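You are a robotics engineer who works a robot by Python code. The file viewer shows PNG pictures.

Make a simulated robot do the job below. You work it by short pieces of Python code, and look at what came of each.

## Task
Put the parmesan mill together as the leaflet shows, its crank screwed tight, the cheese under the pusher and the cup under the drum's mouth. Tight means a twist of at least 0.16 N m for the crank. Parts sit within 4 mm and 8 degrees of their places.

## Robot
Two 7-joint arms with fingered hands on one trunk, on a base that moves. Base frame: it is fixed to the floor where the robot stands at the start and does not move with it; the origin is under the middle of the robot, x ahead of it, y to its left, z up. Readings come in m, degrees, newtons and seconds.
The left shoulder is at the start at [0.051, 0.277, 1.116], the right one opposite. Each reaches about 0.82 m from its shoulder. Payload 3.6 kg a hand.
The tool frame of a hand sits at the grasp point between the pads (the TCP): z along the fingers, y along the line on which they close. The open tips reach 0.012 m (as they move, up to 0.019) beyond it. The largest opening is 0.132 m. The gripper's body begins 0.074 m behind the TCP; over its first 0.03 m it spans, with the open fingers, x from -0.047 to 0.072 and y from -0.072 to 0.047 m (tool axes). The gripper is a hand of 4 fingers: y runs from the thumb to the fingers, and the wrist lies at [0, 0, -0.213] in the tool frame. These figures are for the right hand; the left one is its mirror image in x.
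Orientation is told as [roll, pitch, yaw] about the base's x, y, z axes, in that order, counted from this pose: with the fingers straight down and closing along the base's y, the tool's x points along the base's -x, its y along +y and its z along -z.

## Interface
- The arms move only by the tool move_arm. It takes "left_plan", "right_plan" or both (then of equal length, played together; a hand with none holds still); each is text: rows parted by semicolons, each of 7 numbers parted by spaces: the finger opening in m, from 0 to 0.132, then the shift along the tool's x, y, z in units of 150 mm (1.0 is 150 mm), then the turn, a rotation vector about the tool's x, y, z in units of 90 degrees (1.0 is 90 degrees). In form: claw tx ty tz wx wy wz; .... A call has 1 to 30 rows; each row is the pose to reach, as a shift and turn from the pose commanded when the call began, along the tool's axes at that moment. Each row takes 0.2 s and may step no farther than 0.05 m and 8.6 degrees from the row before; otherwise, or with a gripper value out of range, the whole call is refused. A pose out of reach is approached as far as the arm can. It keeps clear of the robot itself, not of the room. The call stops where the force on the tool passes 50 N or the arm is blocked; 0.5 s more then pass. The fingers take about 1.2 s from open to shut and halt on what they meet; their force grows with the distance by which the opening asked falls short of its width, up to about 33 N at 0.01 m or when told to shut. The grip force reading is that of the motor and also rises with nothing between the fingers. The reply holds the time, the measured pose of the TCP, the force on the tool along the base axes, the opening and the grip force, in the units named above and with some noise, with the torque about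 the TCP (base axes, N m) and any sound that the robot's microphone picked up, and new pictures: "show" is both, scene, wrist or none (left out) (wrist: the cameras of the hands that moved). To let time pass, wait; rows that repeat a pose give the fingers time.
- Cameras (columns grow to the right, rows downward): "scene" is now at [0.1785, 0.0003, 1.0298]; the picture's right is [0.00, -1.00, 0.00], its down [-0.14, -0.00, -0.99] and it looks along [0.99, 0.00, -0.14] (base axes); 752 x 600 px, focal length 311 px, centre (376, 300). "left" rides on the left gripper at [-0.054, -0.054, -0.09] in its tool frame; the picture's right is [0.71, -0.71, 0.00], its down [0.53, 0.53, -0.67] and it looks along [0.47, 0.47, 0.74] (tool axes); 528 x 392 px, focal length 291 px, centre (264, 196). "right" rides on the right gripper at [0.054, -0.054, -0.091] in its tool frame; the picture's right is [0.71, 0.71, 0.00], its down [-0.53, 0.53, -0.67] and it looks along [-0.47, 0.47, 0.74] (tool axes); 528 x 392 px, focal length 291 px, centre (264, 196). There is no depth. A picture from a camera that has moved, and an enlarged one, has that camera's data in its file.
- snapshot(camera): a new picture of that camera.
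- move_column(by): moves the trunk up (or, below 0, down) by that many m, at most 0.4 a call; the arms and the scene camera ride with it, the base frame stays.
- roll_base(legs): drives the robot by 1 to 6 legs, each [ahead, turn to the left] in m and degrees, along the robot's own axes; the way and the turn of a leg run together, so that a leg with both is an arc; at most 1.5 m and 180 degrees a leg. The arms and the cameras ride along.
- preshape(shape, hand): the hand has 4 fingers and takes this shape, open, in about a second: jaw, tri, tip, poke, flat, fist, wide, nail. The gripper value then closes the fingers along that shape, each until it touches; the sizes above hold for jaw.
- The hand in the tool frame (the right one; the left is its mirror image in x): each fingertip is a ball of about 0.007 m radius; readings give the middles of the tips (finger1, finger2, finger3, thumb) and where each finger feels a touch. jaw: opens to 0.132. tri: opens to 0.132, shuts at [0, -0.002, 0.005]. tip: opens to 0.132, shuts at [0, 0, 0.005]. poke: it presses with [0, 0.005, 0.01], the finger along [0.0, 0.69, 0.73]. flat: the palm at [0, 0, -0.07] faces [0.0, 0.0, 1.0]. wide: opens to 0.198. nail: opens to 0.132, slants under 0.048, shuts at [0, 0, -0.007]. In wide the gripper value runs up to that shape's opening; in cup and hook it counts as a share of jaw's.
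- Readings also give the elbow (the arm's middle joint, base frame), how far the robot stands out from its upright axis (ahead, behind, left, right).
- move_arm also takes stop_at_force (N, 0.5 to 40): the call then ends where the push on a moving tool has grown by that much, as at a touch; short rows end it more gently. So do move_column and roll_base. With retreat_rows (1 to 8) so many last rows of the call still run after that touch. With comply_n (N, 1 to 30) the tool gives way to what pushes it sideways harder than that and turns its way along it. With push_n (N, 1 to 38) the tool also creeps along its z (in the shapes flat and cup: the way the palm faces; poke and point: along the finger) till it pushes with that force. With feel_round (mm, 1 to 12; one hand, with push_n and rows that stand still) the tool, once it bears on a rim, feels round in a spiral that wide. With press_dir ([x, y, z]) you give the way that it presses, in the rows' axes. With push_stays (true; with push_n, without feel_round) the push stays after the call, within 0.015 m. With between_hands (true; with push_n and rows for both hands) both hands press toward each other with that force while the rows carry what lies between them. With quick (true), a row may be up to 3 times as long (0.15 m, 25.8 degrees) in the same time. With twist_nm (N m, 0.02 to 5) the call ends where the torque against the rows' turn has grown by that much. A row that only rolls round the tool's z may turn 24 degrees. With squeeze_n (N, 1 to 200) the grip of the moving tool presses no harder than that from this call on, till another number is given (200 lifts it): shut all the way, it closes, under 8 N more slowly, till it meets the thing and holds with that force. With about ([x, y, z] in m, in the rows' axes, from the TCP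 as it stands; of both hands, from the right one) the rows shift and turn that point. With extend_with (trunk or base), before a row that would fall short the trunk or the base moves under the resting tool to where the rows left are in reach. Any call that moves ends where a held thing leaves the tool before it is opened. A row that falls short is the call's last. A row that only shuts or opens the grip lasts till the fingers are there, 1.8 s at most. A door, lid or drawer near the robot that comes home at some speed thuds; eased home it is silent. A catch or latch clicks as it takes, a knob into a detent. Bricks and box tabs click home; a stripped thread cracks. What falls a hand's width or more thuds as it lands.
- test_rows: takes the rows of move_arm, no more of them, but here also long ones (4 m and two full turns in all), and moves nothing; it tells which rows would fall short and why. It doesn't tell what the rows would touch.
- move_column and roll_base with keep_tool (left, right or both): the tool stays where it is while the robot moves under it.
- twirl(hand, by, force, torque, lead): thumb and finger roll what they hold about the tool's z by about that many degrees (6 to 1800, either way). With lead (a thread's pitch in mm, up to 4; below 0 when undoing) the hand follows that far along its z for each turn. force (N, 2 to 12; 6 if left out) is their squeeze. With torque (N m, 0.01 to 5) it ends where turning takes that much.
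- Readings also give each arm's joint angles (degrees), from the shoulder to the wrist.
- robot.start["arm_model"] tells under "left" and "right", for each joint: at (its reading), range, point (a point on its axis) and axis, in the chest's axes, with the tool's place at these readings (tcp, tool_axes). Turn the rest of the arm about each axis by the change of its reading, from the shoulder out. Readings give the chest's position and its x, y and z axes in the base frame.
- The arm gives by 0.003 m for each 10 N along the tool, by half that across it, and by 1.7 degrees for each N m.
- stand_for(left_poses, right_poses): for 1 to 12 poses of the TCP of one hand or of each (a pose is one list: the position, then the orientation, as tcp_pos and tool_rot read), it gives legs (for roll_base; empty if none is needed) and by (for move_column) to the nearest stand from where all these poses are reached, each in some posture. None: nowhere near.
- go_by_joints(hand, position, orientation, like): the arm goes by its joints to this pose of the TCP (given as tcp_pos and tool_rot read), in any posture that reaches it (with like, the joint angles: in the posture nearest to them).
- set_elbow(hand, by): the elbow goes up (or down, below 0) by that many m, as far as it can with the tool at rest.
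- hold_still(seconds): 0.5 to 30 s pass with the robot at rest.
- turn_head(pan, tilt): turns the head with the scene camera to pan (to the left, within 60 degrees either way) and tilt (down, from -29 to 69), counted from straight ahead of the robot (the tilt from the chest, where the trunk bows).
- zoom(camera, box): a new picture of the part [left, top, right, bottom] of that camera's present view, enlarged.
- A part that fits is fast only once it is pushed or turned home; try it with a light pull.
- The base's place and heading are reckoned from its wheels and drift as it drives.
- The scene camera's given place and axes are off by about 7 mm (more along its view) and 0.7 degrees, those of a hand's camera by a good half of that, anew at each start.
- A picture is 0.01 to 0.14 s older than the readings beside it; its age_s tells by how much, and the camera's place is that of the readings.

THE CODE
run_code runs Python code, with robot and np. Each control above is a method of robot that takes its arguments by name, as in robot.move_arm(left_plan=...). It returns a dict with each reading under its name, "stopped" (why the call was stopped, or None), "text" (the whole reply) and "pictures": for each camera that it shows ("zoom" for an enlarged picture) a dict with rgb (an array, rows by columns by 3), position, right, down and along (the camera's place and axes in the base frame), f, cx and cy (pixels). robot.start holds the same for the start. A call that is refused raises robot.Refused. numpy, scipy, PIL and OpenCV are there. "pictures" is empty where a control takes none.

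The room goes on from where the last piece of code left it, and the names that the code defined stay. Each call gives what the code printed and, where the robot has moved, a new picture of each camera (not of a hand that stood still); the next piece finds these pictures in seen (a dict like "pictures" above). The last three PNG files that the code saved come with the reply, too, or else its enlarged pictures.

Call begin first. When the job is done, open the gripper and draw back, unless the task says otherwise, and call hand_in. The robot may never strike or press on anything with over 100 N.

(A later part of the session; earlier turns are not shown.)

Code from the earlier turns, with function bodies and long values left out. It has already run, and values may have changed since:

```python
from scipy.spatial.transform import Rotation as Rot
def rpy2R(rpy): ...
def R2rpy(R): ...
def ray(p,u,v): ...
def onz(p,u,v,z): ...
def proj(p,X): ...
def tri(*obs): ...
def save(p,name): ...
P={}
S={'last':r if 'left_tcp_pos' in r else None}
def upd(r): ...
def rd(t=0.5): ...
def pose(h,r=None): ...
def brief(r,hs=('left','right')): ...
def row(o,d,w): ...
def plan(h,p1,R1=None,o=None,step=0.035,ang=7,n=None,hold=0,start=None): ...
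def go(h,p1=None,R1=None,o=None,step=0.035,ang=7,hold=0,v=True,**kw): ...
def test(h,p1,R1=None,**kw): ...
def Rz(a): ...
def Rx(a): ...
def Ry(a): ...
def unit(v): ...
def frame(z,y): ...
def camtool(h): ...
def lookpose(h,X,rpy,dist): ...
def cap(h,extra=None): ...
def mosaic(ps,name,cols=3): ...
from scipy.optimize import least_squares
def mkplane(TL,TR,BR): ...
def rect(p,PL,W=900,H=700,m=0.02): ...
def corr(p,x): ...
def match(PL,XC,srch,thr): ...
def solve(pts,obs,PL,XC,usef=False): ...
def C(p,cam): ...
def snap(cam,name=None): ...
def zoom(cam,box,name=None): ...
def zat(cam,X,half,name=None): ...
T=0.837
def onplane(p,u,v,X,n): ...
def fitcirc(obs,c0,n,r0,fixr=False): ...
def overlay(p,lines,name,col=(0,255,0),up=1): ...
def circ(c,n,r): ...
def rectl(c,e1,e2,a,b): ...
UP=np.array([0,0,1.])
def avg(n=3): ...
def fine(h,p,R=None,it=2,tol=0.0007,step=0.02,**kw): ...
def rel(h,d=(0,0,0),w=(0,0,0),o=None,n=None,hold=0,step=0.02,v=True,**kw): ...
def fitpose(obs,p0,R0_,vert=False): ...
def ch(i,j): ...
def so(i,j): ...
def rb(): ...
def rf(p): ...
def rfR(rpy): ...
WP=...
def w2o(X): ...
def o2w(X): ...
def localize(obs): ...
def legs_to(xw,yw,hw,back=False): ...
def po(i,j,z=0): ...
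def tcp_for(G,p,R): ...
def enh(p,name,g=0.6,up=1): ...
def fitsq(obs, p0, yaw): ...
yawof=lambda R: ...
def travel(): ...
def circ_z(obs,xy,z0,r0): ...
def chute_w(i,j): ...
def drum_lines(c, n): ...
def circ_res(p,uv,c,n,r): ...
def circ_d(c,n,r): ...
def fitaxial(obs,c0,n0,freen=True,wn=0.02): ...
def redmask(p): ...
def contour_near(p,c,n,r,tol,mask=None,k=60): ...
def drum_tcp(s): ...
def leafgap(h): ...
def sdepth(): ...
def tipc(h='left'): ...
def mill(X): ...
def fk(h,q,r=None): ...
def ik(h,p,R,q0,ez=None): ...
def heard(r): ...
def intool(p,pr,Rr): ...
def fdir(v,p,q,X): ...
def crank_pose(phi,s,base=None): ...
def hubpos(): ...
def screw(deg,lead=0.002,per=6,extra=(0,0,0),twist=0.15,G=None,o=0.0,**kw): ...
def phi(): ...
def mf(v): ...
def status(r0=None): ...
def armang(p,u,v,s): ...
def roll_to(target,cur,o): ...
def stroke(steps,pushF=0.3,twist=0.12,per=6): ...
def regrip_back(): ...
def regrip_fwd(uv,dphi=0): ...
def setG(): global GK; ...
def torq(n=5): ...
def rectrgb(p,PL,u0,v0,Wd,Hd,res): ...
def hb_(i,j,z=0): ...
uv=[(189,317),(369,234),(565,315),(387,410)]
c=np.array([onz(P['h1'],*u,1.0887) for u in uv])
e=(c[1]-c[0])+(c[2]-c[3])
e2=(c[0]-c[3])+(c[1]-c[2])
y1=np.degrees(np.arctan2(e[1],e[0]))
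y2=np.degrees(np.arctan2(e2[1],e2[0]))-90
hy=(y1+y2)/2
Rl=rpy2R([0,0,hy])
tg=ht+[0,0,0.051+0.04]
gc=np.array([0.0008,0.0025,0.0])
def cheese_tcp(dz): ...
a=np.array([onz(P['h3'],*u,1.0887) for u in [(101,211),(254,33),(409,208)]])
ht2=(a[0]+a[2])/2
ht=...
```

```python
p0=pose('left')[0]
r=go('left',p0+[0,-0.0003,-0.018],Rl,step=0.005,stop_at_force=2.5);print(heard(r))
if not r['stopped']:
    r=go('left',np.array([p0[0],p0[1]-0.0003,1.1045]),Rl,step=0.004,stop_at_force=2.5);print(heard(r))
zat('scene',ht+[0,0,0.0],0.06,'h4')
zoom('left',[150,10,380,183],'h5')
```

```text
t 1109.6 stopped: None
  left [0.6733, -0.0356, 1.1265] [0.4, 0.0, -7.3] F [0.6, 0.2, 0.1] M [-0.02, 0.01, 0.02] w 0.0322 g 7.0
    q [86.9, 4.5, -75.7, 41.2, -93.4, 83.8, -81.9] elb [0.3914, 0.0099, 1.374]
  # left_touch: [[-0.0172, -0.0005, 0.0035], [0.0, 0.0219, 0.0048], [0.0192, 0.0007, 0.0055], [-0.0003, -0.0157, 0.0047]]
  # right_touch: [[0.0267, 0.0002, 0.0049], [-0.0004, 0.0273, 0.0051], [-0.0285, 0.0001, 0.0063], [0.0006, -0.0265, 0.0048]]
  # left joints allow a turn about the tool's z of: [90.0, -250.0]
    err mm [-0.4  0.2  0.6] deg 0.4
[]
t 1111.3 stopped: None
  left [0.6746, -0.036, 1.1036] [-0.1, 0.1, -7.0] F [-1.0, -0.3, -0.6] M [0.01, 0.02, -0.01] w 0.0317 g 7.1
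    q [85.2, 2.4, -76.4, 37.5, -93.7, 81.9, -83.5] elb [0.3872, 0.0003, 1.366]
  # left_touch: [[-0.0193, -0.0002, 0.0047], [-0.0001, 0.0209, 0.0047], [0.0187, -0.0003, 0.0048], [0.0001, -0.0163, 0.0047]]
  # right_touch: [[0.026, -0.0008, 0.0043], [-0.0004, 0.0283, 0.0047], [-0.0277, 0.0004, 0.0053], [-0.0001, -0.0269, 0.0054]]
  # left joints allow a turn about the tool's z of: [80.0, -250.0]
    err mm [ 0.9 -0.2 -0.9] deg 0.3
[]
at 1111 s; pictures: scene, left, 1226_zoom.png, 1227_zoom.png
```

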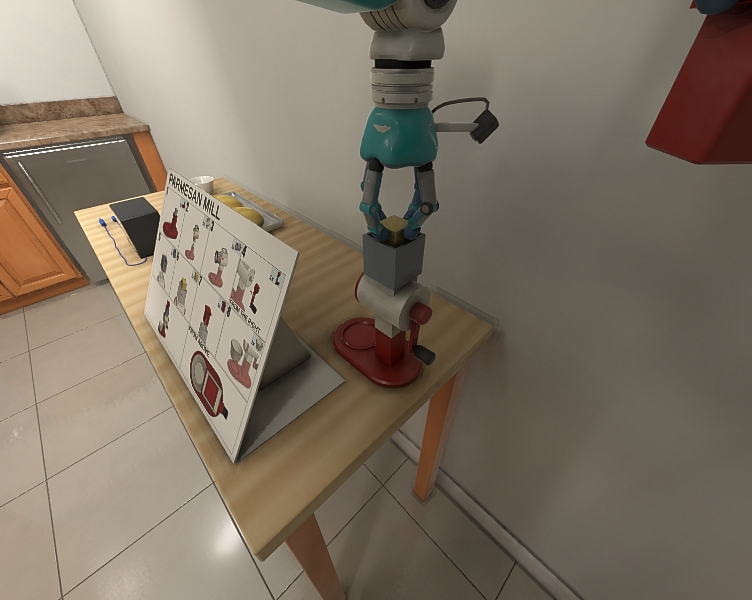

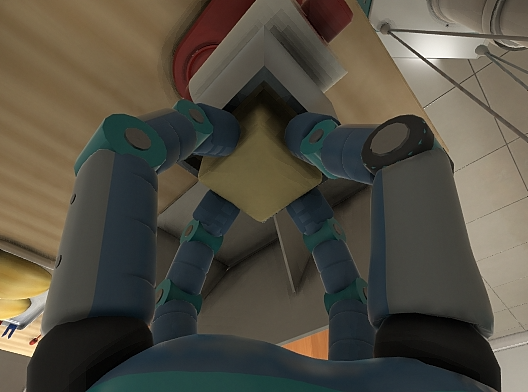

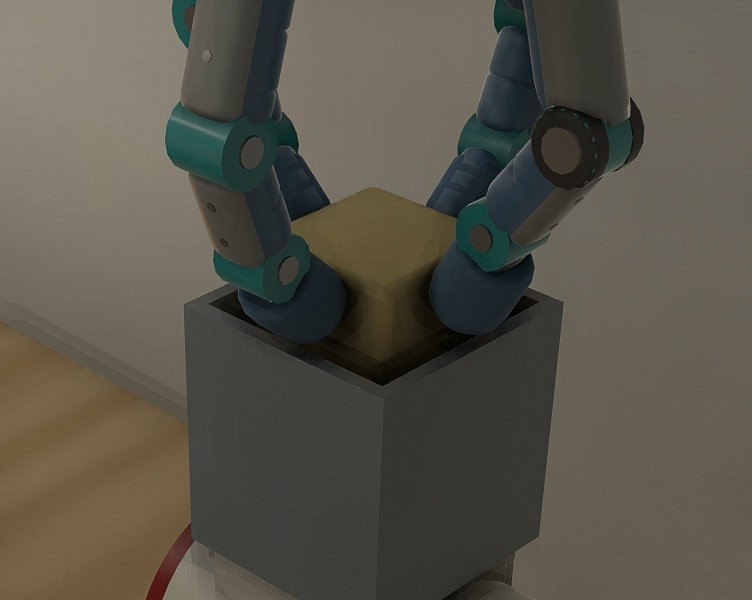

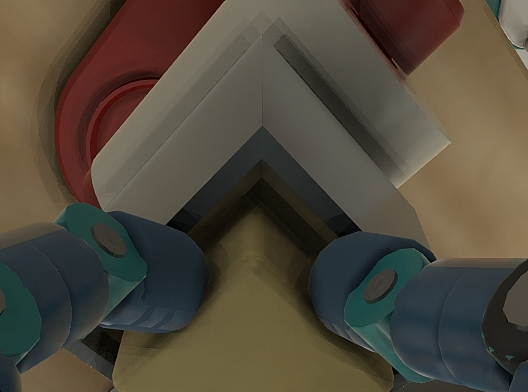

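```python
r=rel('left',o=0.0,hold=4,squeeze_n=1);print(heard(r))
r=rel('left',o=0.046,hold=3);print(heard(r))
r=rel('left',d=(0,0,0.03),step=0.01,o=0.046);print(heard(r))
r=rel('left',d=(0,0,0.03),step=0.015,o=0.07);print(heard(r))
zat('scene',ht+[0,0,0.0],0.06,'h6')
zoom('left',[150,10,380,183],'h7')
```

```text
t 1112.8 stopped: None
  left [0.6746, -0.036, 1.1037] [-0.1, 0.1, -6.9] F [0.0, -0.3, -1.8] M [-0.01, 0.01, 0.04] w 0.0318 g 1.3
    q [85.2, 2.4, -76.4, 37.5, -93.7, 81.9, -83.5] elb [0.3872, 0.0003, 1.366]
  # left_touch: [[-0.019, -0.0001, 0.0043], [0.0009, 0.0229, 0.0054], [0.0187, -0.0003, 0.0052], [-0.0002, -0.0155, 0.0061]]
  # right_touch: [[0.0261, 0.0006, 0.0055], [-0.0005, 0.0282, 0.0052], [-0.028, -0.0005, 0.0052], [-0.0002, -0.0257, 0.0048]]
  # left joints allow a turn about the tool's z of: [80.0, -250.0]
[]
t 1114.9 stopped: None
  left [0.6749, -0.0364, 1.1037] [-0.1, 0.1, -7.0] F [0.6, 0.2, 0.2] M [-0.05, -0.05, -0.02] w 0.044 g 0.1
    q [85.1, 2.5, -76.4, 37.8, -93.8, 81.8, -83.3] elb [0.3872, 0.0003, 1.366]
  # right_touch: [[0.026, -0.0007, 0.0046], [0.0003, 0.027, 0.0059], [-0.0273, 0.0, 0.0053], [-0.0001, -0.0277, 0.0053]]
  # left joints allow a turn about the tool's z of: [80.0, -250.0]
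[]
t 1116.2 stopped: None
  left [0.6737, -0.0364, 1.1334] [-0.2, 0.0, -7.0] F [1.2, -0.9, 0.1] M [0.01, 0.0, -0.01] w 0.044 g 0.0
    q [87.5, 4.6, -75.3, 40.8, -92.5, 84.4, -82.0] elb [0.3887, 0.0092, 1.3777]
  # right_touch: [[0.0257, 0.0005, 0.0056], [0.0002, 0.0269, 0.0054], [-0.0278, 0.0002, 0.0047], [-0.0009, -0.0273, 0.0051]]
  # left joints allow a turn about the tool's z of: [90.0, -250.0]
[]
t 1117.3 stopped: None
  left [0.6743, -0.0358, 1.1657] [-0.1, 0.1, -7.0] F [0.6, 0.3, 0.0] M [-0.03, 0.0, 0.03] w 0.0693 g 0.1
    q [90.2, 6.1, -74.1, 42.5, -91.2, 87.0, -81.1] elb [0.3905, 0.0149, 1.3935]
  # right_touch: [[0.026, -0.0002, 0.0047], [-0.0006, 0.0267, 0.0049], [-0.0287, 0.0, 0.0052], [0.0005, -0.0273, 0.0051]]
  # left joints allow a turn about the tool's z of: [90.0, -250.0]
[]
at 1117 s; pictures: scene, left, 1234_zoom.png, 1235_zoom.png
```

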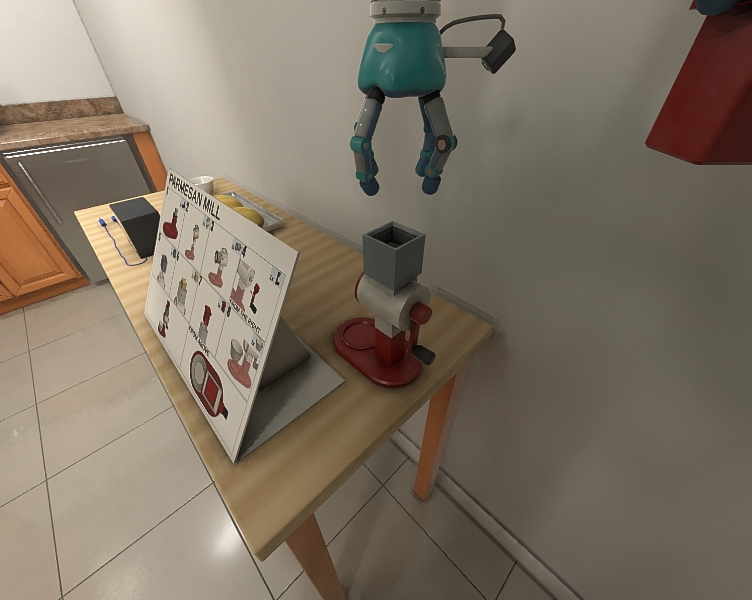

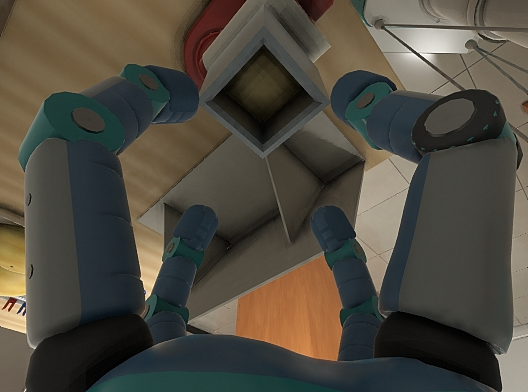

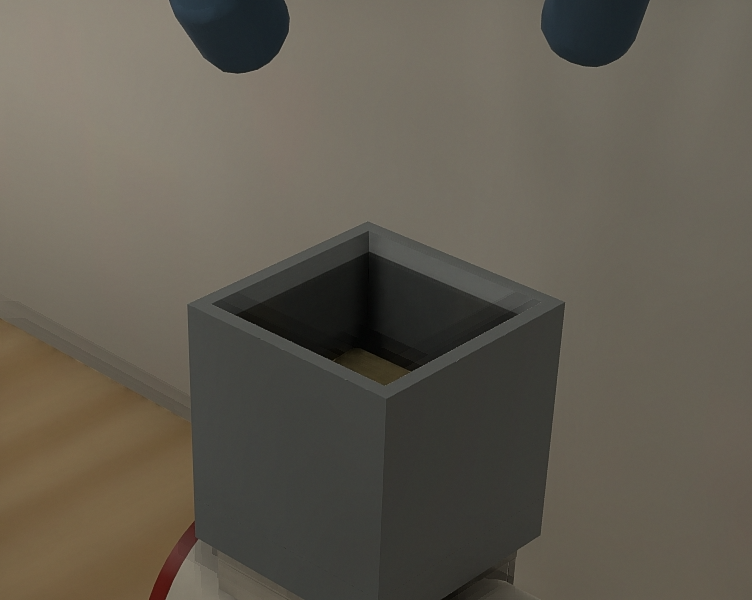

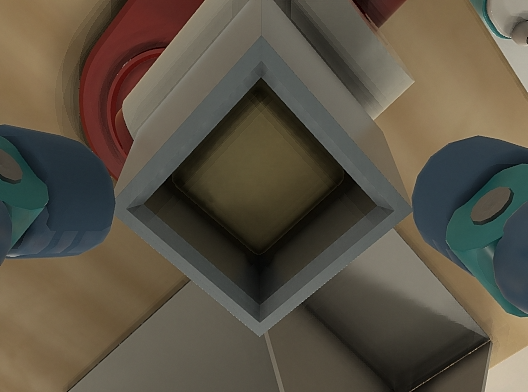

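```python
print('cheese top corner',tri((P['h6'],354,349),(P['h7'],173,178)))
a=np.array([onz(P['h7'],*u,1.0885) for u in [(114,213),(262,35),(415,210),(262,336)]]);print(a.mean(0))
go('left',np.array([ht[0],ht[1],1.24]),Rl,step=0.03,v=False)
go('left',np.array([0.47,0.09,1.28]),rpy2R([0,0,10]),step=0.04,v=False)
Rr=rpy2R([0,0,hy+90])
gp=np.array([-0.001,0.0009,0])
def push_tcp(dz): return ht+[0,0,0.074+dz]-Rr@gp
for Rr in (rpy2R([0,0,hy+90]),rpy2R([0,0,hy])):
    test('right',push_tcp(0.04),Rr);test('right',push_tcp(-0.025),Rr)
```

```text
cheese top corner (array([ 0.6921, -0.0145,  1.0627]), [0.0002, 0.0002])
[ 0.6725 -0.0324  1.0885]
every row is in reach
right fingertips at the last pose, as now bent (base frame): [[0.668, -0.064, 1.198], [0.64, -0.03, 1.198], [0.676, -0.003, 1.198], [0.702, -0.037, 1.198]]
every row is in reach
right fingertips at the last pose, as now bent (base frame): [[0.668, -0.064, 1.133], [0.64, -0.029, 1.133], [0.676, -0.003, 1.133], [0.702, -0.037, 1.133]]
every row is in reach
right fingertips at the last pose, as now bent (base frame): [[0.639, -0.029, 1.198], [0.674, -0.002, 1.198], [0.701, -0.037, 1.198], [0.666, -0.063, 1.198]]
every row is in reach
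right fingertips at the last pose, as now bent (base frame): [[0.639, -0.029, 1.133], [0.674, -0.001, 1.133], [0.701, -0.037, 1.133], [0.666, -0.063, 1.133]]
at 1120 s; pictures: scene, left
```

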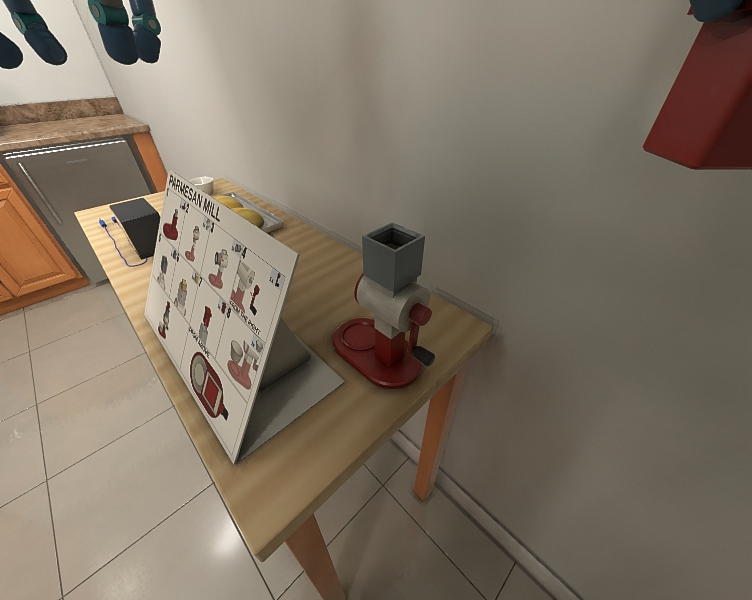

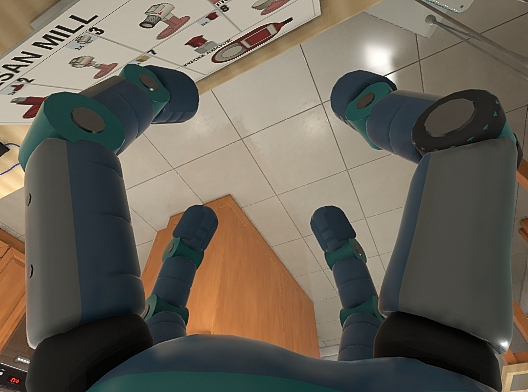

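```python
Rr=rpy2R([0,0,hy+90])
go('right',np.array([ht[0],ht[1],1.25]),Rr,step=0.03)
fine('right',push_tcp(0.022),Rr)
zat('scene',ht+[0,0,0.02],0.06,'u1')
zoom('right',[150,0,380,173],'u2')
```

```text
t 1122.6 stopped: None
  right [0.672, -0.0331, 1.2508] [-0.1, -0.2, 82.9] F [0.6, -0.5, -0.7] M [-0.03, -0.04, -0.03] w 0.0503 g 9.5
    q [92.5, 16.6, -65.5, 54.9, 87.5, -97.0, -79.3] elb [0.6585, -0.3232, 1.4298]
  # right_touch: [[0.0253, -0.0003, 0.005], [0.0, 0.0274, 0.0053], [-0.0283, 0.0003, 0.0052], [0.0002, -0.0281, 0.0051]]
  # right joints allow a turn about the tool's z of: [250.0, -90.0]
    err mm [-0.7  0.2  0.8] deg 0.3
right at [ 0.6733 -0.0347  1.1846] err [-0.2 -0.3 -0.1] deg 0.32 F [-0.22, -0.07, -0.34] M [-0.01, -0.02, -0.01] w 0.0503
at 1125 s; pictures: scene, right, 1250_zoom.png, 1251_zoom.png
```

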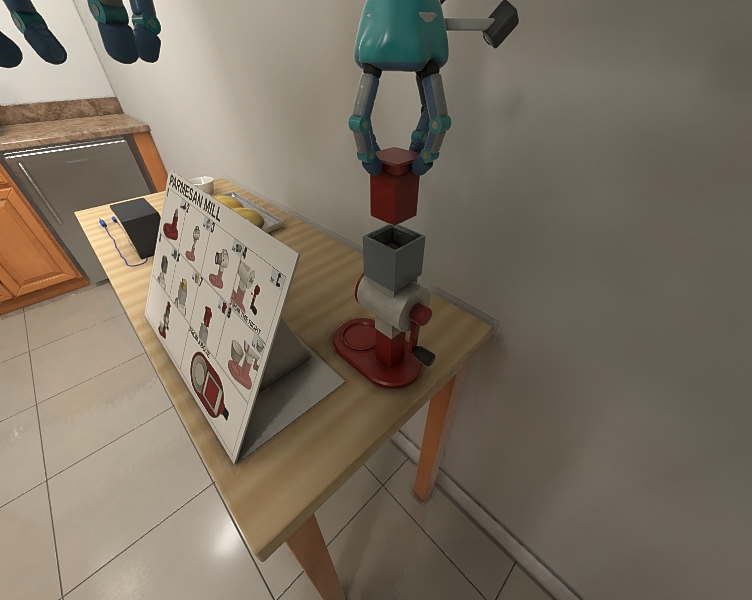

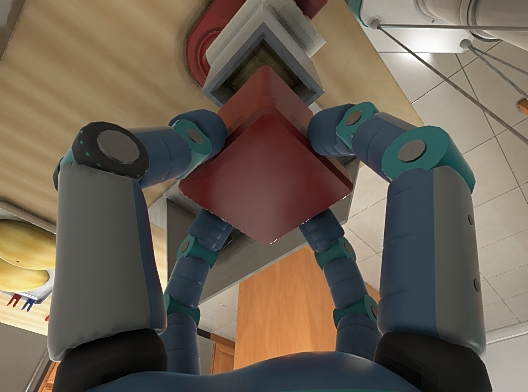

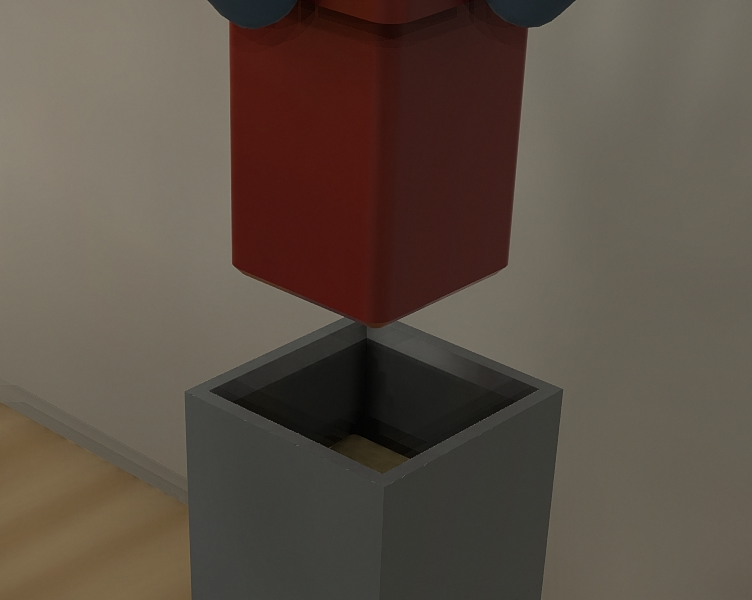

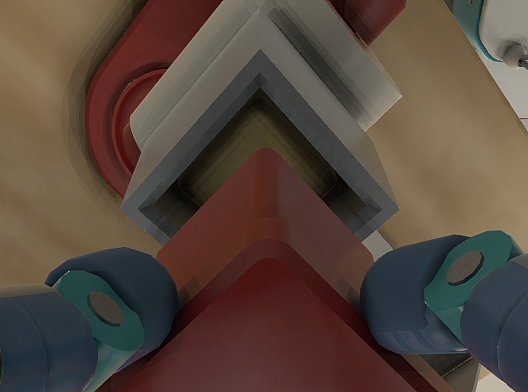

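```python
p0=pose('right')[0]
fine('right',p0+[0.0022,-0.0002,-0.019],Rr,stop_at_force=3)
zat('scene',ht+[0,0,0.01],0.06,'u1')
zoom('right',[150,0,380,173],'u2')
```

```text
right at [ 0.6751 -0.0346  1.1652] err [-0.4  0.3 -0.4] deg 0.29 F [-0.06, 0.04, -0.49] M [-0.01, 0.003, 0.017] w 0.0503
at 1128 s; pictures: scene, right, 1258_zoom.png, 1259_zoom.png
```

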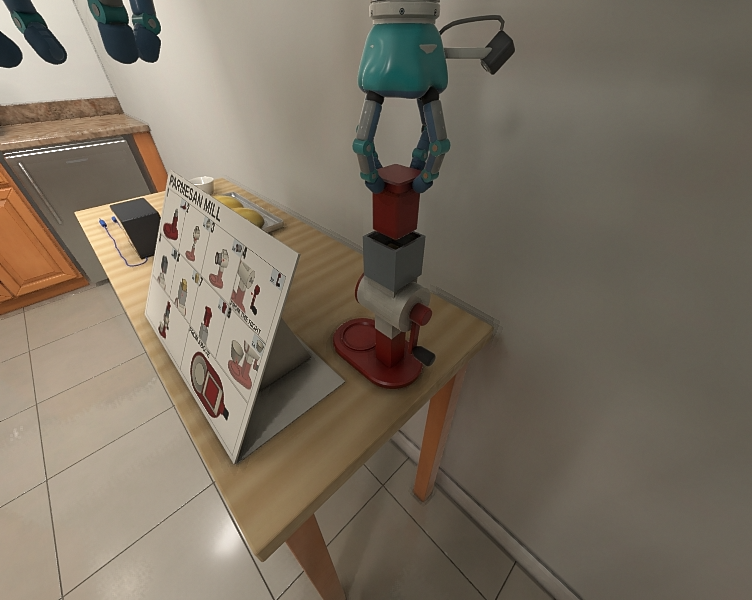

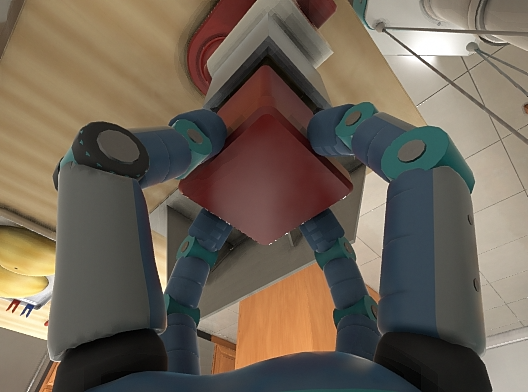

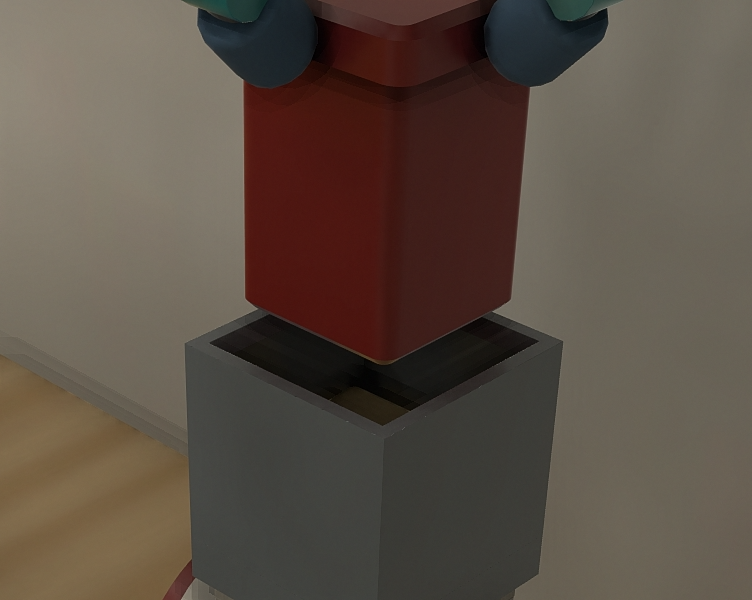

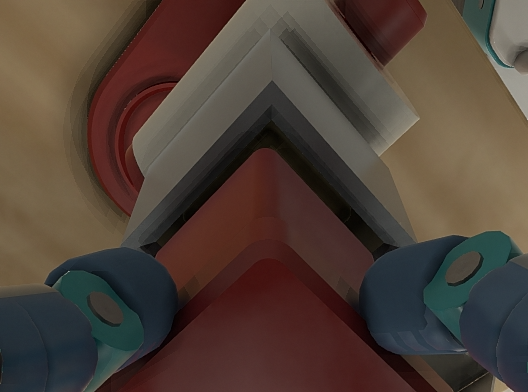

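```python
p0=pose('right')[0]
r=go('right',p0+[-0.001,0,-0.016],Rr,step=0.004,stop_at_force=2.5);print(heard(r))
if not r['stopped']:
    r=go('right',np.array([p0[0]-0.001,p0[1],1.130]),Rr,step=0.0015,stop_at_force=2.0);print(heard(r))
r=robot.hold_still(seconds=0.8);upd(r);brief(r,('right',))
zat('scene',ht+[0,0,0.01],0.06,'u1')
zoom('right',[150,0,380,173],'u2')
```

```text
t 1129.8 stopped: None
  right [0.6736, -0.0341, 1.1489] [0.3, 0.1, 82.7] F [0.0, -0.9, -1.2] M [0.02, -0.02, 0.01] w 0.0503 g 8.7
    q [83.3, 13.5, -68.8, 53.7, 81.7, -89.2, -80.3] elb [0.6574, -0.323, 1.3738]
  # right_touch: [[0.0259, -0.0005, 0.0055], [0.0001, 0.0272, 0.0051], [-0.0284, 0.0001, 0.0047], [0.0002, -0.0267, 0.0054]]
  # right joints allow a turn about the tool's z of: [250.0, -90.0]
    err mm [-0.5  0.5 -0.3] deg 0.3
[]
t 1133.1 stopped: stopped in row 13 (right hand): the force on the tool changed by as much as was asked; the commanded pose now lies on the row's line, as far along as the tool got
  right [0.6734, -0.0337, 1.1333] [-0.5, 0.2, 82.7] F [0.3, -0.2, 1.0] M [-0.02, -0.03, -0.02] w 0.0506 g 8.8
    q [83.4, 13.3, -72.0, 53.2, 83.0, -86.8, -80.2] elb [0.6563, -0.3217, 1.3672]
  # right_touch: [[0.0262, 0.0005, 0.0052], [-0.0003, 0.0273, 0.0054], [-0.028, 0.0003, 0.0044], [0.0002, -0.0269, 0.0044]]
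  # right joints allow a turn about the tool's z of: [250.0, -90.0]
  # stopped in row 13 (right hand): the force on the tool changed by as much as was asked; the commanded pose now lies on the row's line, as far along as the tool got
    err mm [-0.7  0.9  3.3] deg 0.5
[]
t 1133.9 stopped: None
  right [0.6734, -0.0336, 1.1333] [-0.5, 0.2, 82.7] F [0.3, -0.8, 0.4] M [-0.01, 0.0, -0.02] w 0.0507 g 9.1
    q [83.4, 13.3, -72.0, 53.2, 83.0, -86.8, -80.2] elb [0.657, -0.3239, 1.3697]
  # right_touch: [[0.0257, 0.0001, 0.005], [0.0002, 0.0273, 0.0056], [-0.028, 0.0, 0.0049], [0.0001, -0.0272, 0.004]]
at 1134 s; pictures: scene, right, 1265_zoom.png, 1266_zoom.png
```

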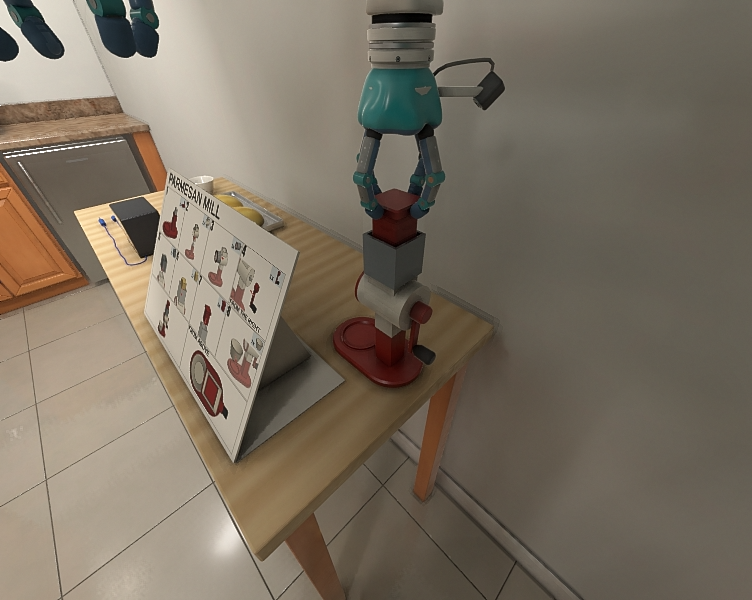

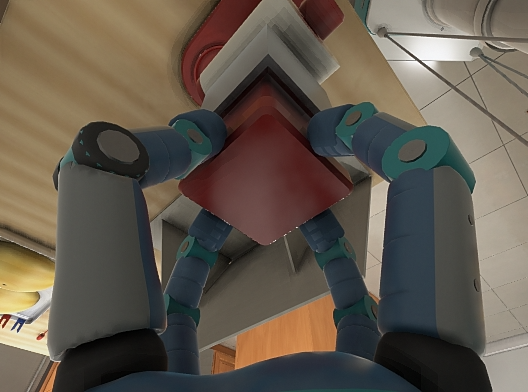

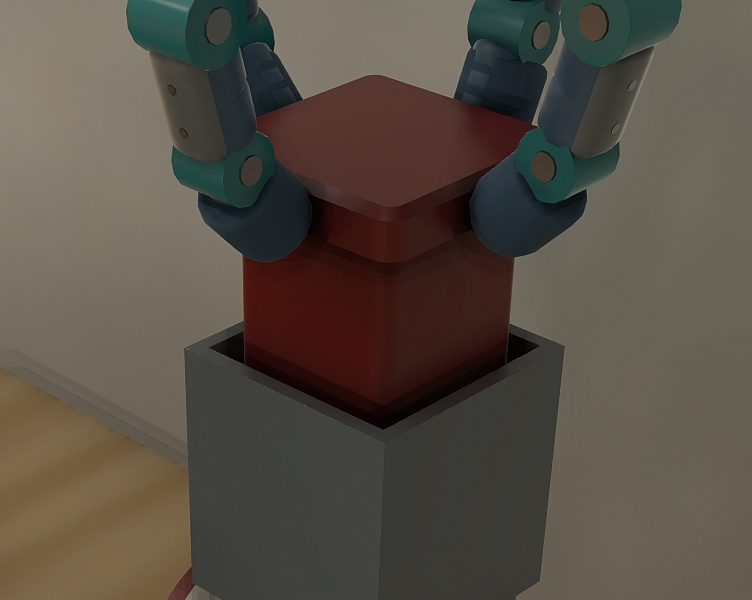

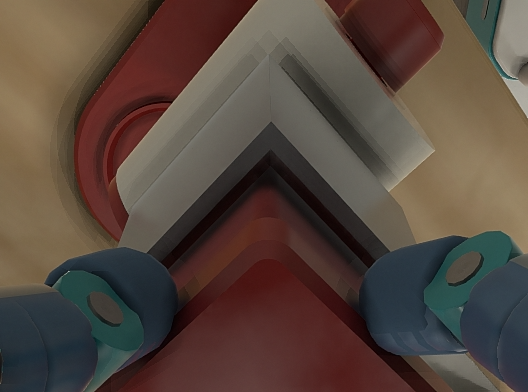

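```python
r=rel('right',o=0.07,hold=2);print(heard(r))
r=rel('right',d=(0,0,0.04),step=0.01,o=0.08);print(heard(r))
zat('scene',ht+[0,0,0.01],0.06,'u3')
go('right',np.array([ht[0],ht[1],1.25]),Rr,step=0.03,v=False)
zat('scene',np.array([ht[0],ht[1]+0.05,0.88]),0.09,'ring1')
```

```text
t 1135.4 stopped: None
  right [0.6734, -0.0336, 1.1333] [-0.5, 0.2, 82.7] F [-0.6, -0.1, -0.8] M [0.04, -0.03, -0.02] w 0.0693 g 0.0
    q [83.4, 13.3, -72.0, 53.2, 83.0, -86.8, -80.2] elb [0.657, -0.3239, 1.3697]
  # right joints allow a turn about the tool's z of: [250.0, -90.0]
[]
t 1136.8 stopped: None
  right [0.6736, -0.0343, 1.1717] [-0.5, 0.2, 82.7] F [0.4, 0.1, 1.4] M [0.01, 0.0, 0.01] w 0.0794 g 0.0
    q [86.3, 15.1, -69.7, 55.4, 84.4, -90.5, -79.1] elb [0.6596, -0.3252, 1.3913]
  # right joints allow a turn about the tool's z of: [250.0, -90.0]
[]
at 1138 s; pictures: scene, right, 1271_zoom.png, 1274_zoom.png
```

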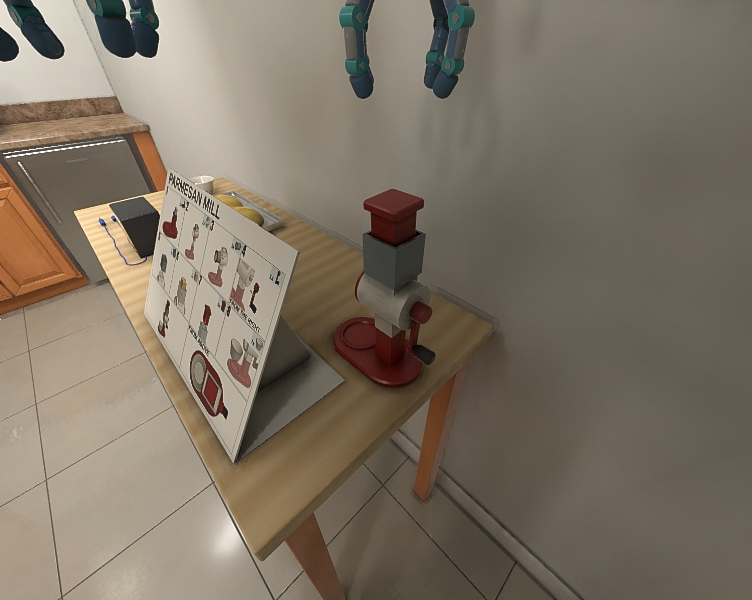

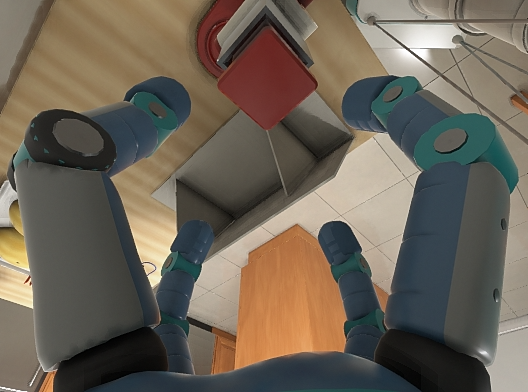

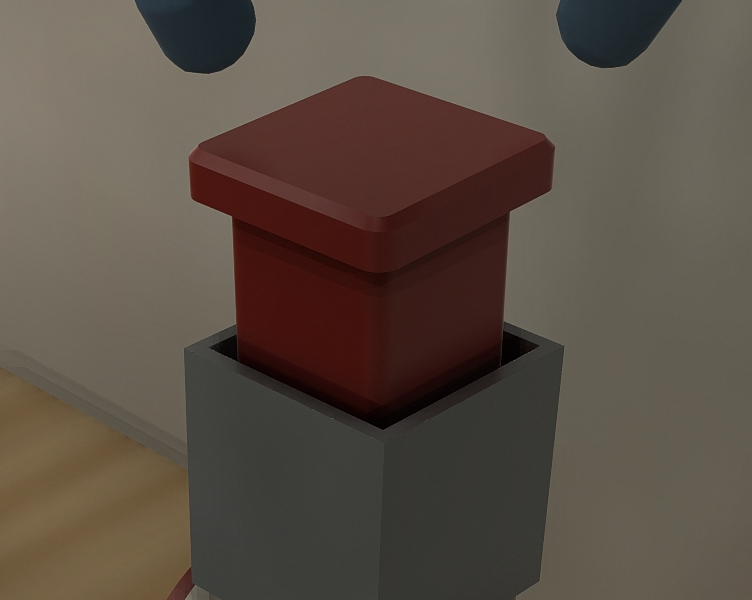

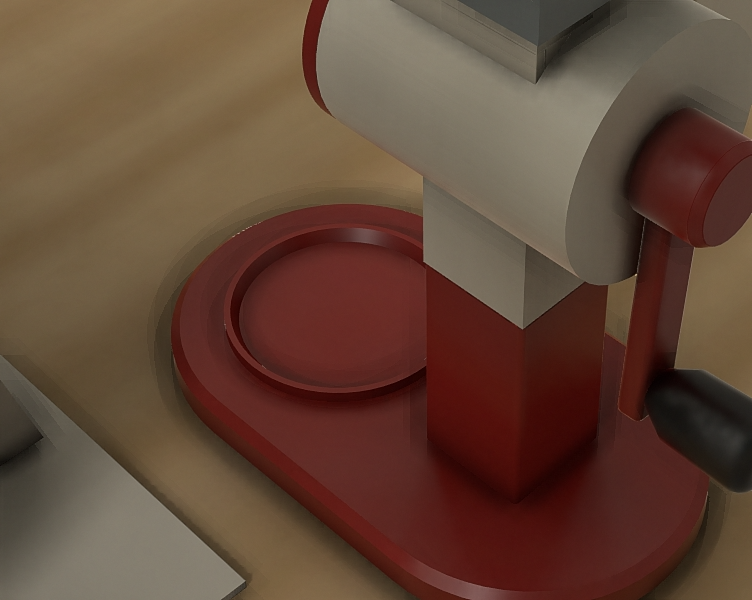

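```python
pts=[(231,305),(243,346),(277,376),(335,388),(400,378),(350,228),(290,238),(250,264),(410,238)]
A=Rz(hy+90)@np.array([1.,0,0]);Xf=Rz(hy)@np.array([1.,0,0])
for z in (0.852,0.855,0.858,0.861):
    X=np.array([onz(P['ring1'],*u,z) for u in pts])
    s=least_squares(lambda x:np.linalg.norm(X[:,:2]-x[:2],axis=1)-x[2],[*X.mean(0)[:2],0.03])
    d=np.array([*s.x[:2],0])-[ht[0],ht[1],0];print(z,s.x,'s',d@A,'x',d@Xf,np.abs(s.fun).max())
print(onz(P['ring1'],515,502,0.853)-ht)
```

```text
0.852 [0.6866 0.0416 0.0361] s 0.07600449383095916 x 0.004281121687671224 0.0007789904097648612
0.855 [0.6843 0.0396 0.0358] s 0.07376457570172801 x 0.00231577931658772 0.0007734377485230579
0.858 [0.6821 0.0376 0.0356] s 0.07152465757248638 x 0.00035043694557852724 0.0007678850873459944
0.861 [0.6799 0.0357 0.0353] s 0.06928473944334432 x -0.0016149054254282482 0.000762332426219127
[-0.0182 -0.0142 -0.2357]
at 1138 s; pictures: none, as the robot has not moved
```

```python
ring_s=0.072
go('right',np.array([ht[0],ht[1],1.29]),Rr,step=0.03,v=False)
go('right',rf([0.36,-0.18,1.30]),rfR([0,0,0]),o=0.06,step=0.04,v=False)
go('left',rf([0.38,0.22,1.29]),rfR([0,0,20]),o=0.06,step=0.04,v=False)
print(S['last']['stands out'],S['last']['chest position'])
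r=upd(robot.roll_base(legs=[[-0.19,0]]));print(r['stopped'])
L=legs_to(0.10,0.86,-5);print(L)
r=upd(robot.roll_base(legs=L));print(r['stopped'],r['robot x, y, heading'])
r=upd(robot.turn_head(pan=-30,tilt=38));P['loc']=C(r['pictures']['scene'],'scene')
for k in ('LTL','LTR','LBR','LBL'): print(k,proj(P['loc'],w2o(WP[k])))
```

```text
[0.477, 0.253, 0.548, 0.521] [0.2343, -0.3427, 1.3884]
None
[[0, 51.143402378050496], [1.3414326515331338, 0], [0, -96.48032183756574]]
None [0.1542, 0.9464, -9.0]
LTL [486.956  188.7595]
LTR [615.2511 159.9726]
LBR [629.5352 290.7093]
LBL [508.292  357.6753]
at 1159 s; pictures: scene, right, left
```

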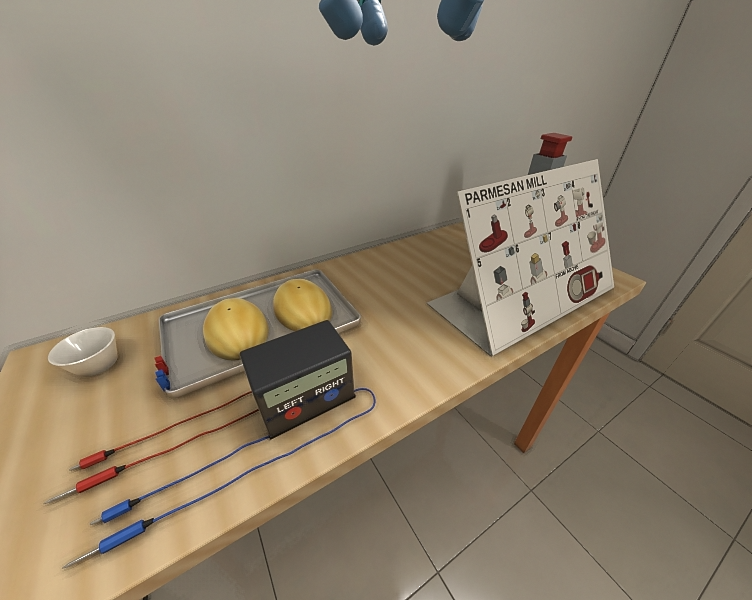

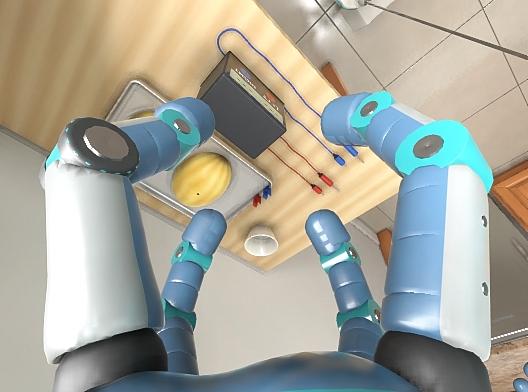

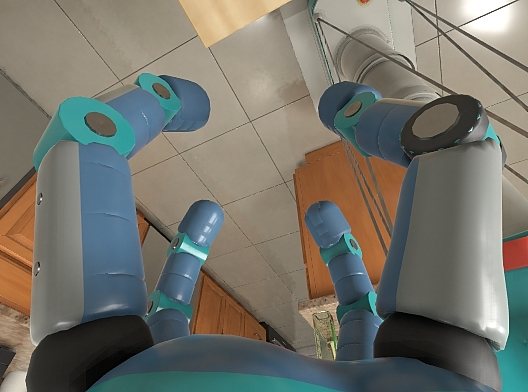

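```python
p=P['loc']
localize([(p,'LTL',(458,192)),(p,'LTR',(597,159)),(p,'LBR',(614,289)),(p,'LBL',(492,356))])
r=upd(robot.turn_head(pan=10,tilt=45));p=P['loc2']=C(r['pictures']['scene'],'scene')
o,h=rb()
print('cup',Rz(-h)@(onz(P['loc'],83,346,0.885)-o), 'edge',Rz(-h)@(onz(P['loc'],300,472,T)-o))
```

```text
drift [ 0.0009  0.053  -2.6119] res [ 5.5 -3.  -0.8  0.8 -1.9  1.1 -4.   1.9] robot in world [0.1126 0.899  0.    ] -6.28805846401851
cup [0.7544 0.2048 0.885 ] edge [ 0.3864 -0.0544  0.837 ]
at 1161 s; pictures: scene
```

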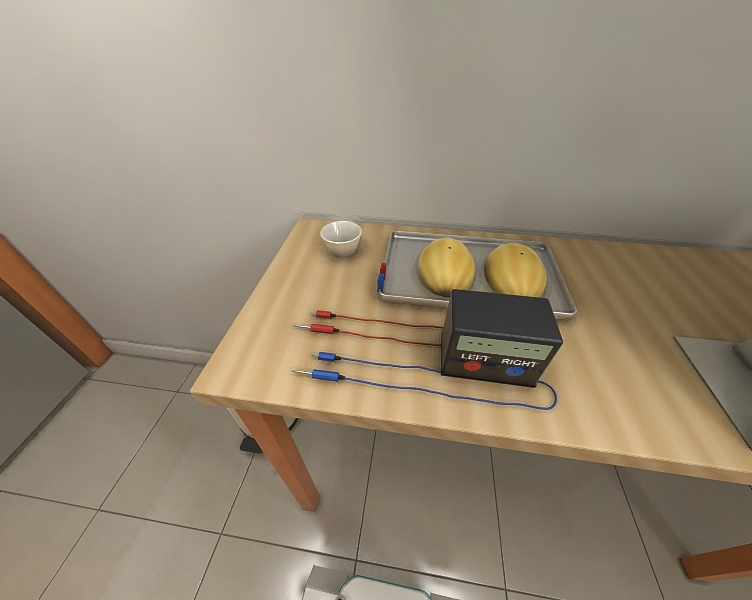

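```python
print('leg',Rz(-h)@(onz(p,310,511,0)-o))
r=upd(robot.roll_base(legs=[[0.11,0]]));print(r['stopped'],r['robot x, y, heading'])
r=upd(robot.move_column(by=-0.10));print(r['stopped'],r['chest position'],pose('right')[0],pose('left')[0])
o,h=rb();cu=o+Rz(h)@np.array([0.644,0.205,0]);cu[2]=0.885;print(cu)
def cupR(aA,al):
    "aA: direction (deg) toward which the hand leans; camera on its right-hand side"
    a=Rz(aA)@np.array([1.,0,0]);ax=np.cross(UP,a)
    return Rot.from_rotvec(ax*np.radians(al)).as_matrix()@rpy2R([0,0,aA-45])
Rk=cupR(150,18);print(Rk[:,2],Rk@np.array([-.054,-.054,-.09]))
test('left',cu+[-0.02,0.01,0.11],Rk);test('left',cu+[0,0,-0.015],Rk)
```

```text
leg [0.3866 0.2938 0.    ]
None [0.2672, 0.9321, -8.8]
None [0.2646, 0.9292, 1.2874] [0.5881 0.694  1.2009] [0.6731 1.0863 1.1923]
[0.9348 1.0362 0.885 ]
[ 0.2676 -0.1545 -0.9511] [0.0141 0.08   0.0856]
every row is in reach
left fingertips at the last pose, as now bent (base frame): [[0.908, 1.079, 0.98], [0.882, 1.034, 0.98], [0.925, 1.009, 0.997], [0.95, 1.054, 0.995]]
every row is in reach
left fingertips at the last pose, as now bent (base frame): [[0.928, 1.069, 0.854], [0.902, 1.024, 0.854], [0.945, 0.999, 0.872], [0.97, 1.044, 0.87]]
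at 1165 s; pictures: scene, right, left
```

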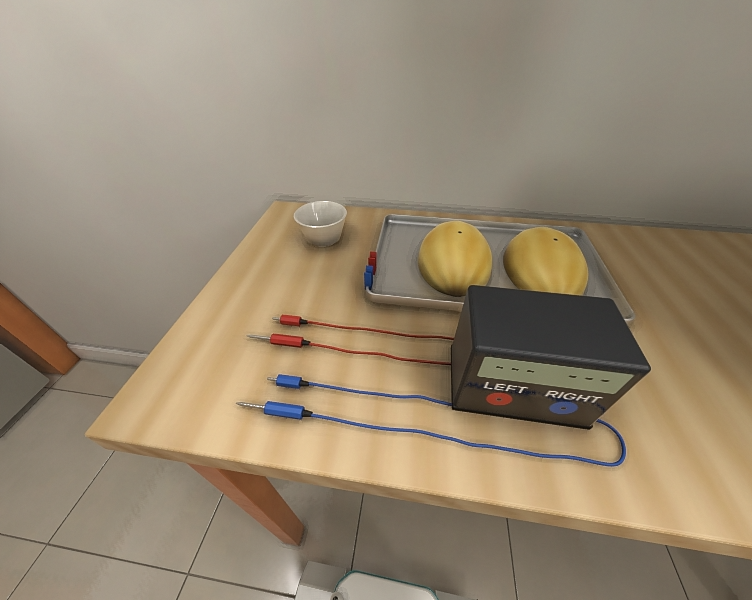

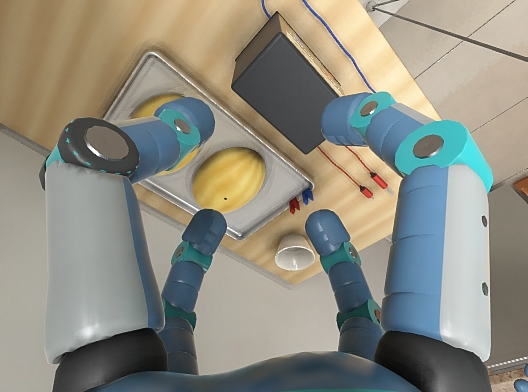

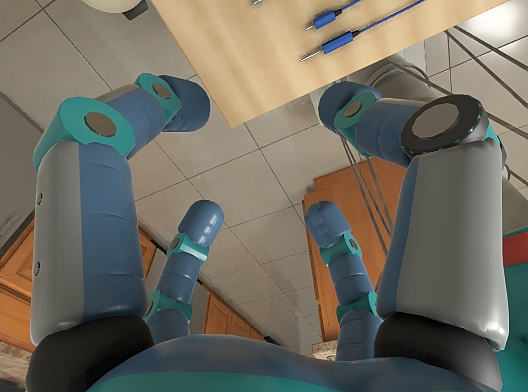

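```python
zat('scene',cu-[0,0,0.02],0.08,'k1')
print('wall edge',onz(C(seen['scene'],'scene'),320,204,T))
go('left',cu-Rk[:,2]*0.16+[0,0,0.02],Rk,o=0.125,step=0.035)
go('left',cu-Rk[:,2]*0.075,Rk,step=0.025)
zat('left',cu,0.085,'k2')
```

```text
wall edge [1.0665 1.0571 0.837 ]
t 1168.4 stopped: None
  left [0.8937, 1.0585, 1.0561] [-12.8, 12.5, 103.6] F [-0.6, 0.1, 0.1] M [-0.01, -0.01, 0.02] w 0.1245 g 0.0
    q [68.5, 45.7, -60.2, 77.9, -107.3, 75.4, 68.2] elb [0.6361, 1.3027, 1.2551]
  # left joints allow a turn about the tool's z of: [240.0, -130.0]
    err mm [ 1.7 -2.4 -1.1] deg 0.2
t 1169.9 stopped: None
  left [0.9144, 1.0485, 0.9564] [-13.1, 12.6, 103.5] F [0.5, 0.3, -0.6] M [0.02, 0.0, 0.02] w 0.1245 g 0.0
    q [63.6, 35.8, -63.7, 62.1, -111.6, 64.5, 61.9] elb [0.6346, 1.2612, 1.2106]
  # left joints allow a turn about the tool's z of: [230.0, -130.0]
    err mm [-0.3  0.7  0.1] deg 0.2
at 1170 s; pictures: scene, left, 1291_zoom.png, 1295_zoom.png
```

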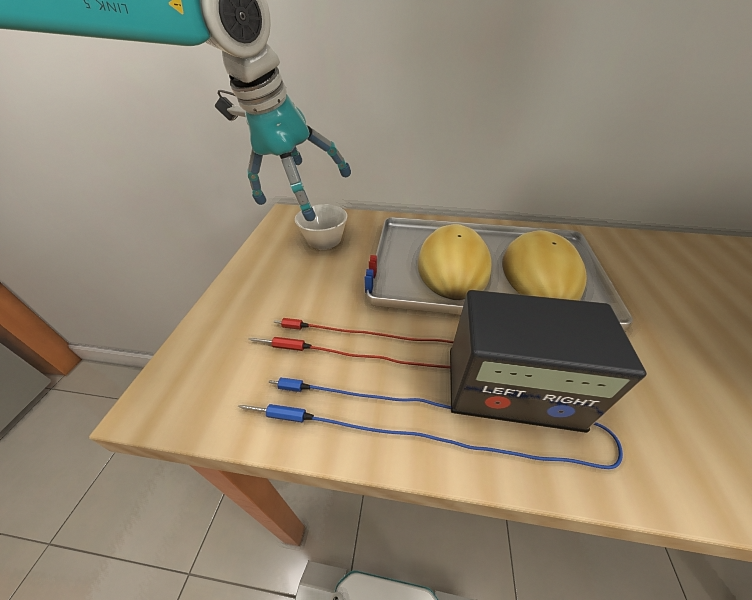

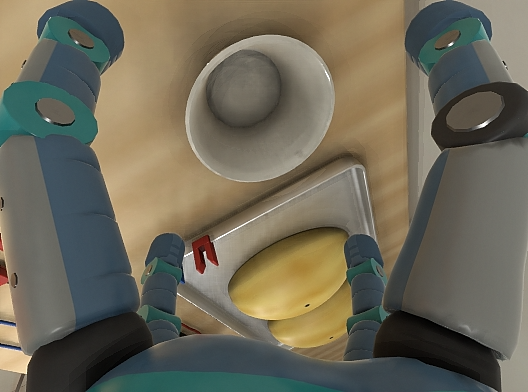

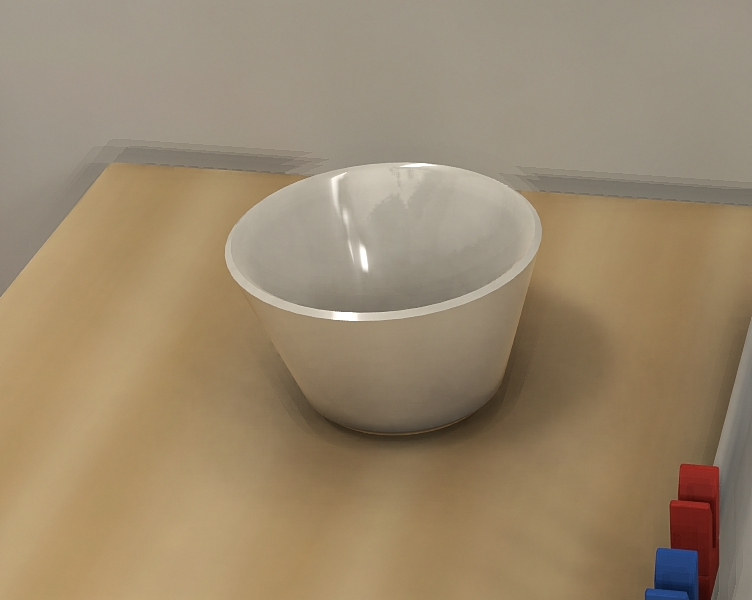

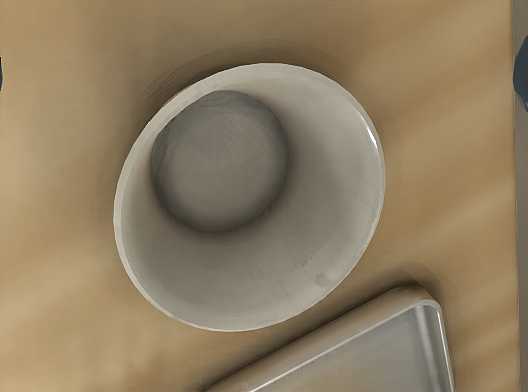

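```python
k1=[(225,252),(240,284),(290,312),(355,321),(430,312),(500,285),(535,250),(542,228),(522,193),(470,169),(410,162),(340,169),(275,191),(238,220)]
k2=[(113,213),(123,262),(160,310),(220,332),(280,322),(335,288),(372,238),(385,180),(372,122),(330,78),(270,63),(205,77),(155,114),(124,163)]
c,r_,e=fitcirc([(P['k1'],k1),(P['k2'],k2)],cu,UP,0.046);print(c,r_,e)
foot=[(335,422),(365,433),(400,436),(440,429),(470,415)]
for z in (0.837,0.840): print(z,[round(np.linalg.norm(onz(P['k1'],*u,z)[:2]-c[:2]),4) for u in foot])
cu=c;cr=r_
overlay(P['k1'],[circ(c,UP,r_),circ(np.array([c[0],c[1],0.838]),UP,0.031)],'ov')
```

```text
[0.9265 1.0293 0.8911] 0.045831003698028415 0.001181665587512093
0.837 [np.float64(0.0248), np.float64(0.0231), np.float64(0.0227), np.float64(0.023), np.float64(0.0243)]
0.84 [np.float64(0.0269), np.float64(0.0268), np.float64(0.0271), np.float64(0.0272), np.float64(0.0273)]
at 1170 s; pictures: ov.png
```

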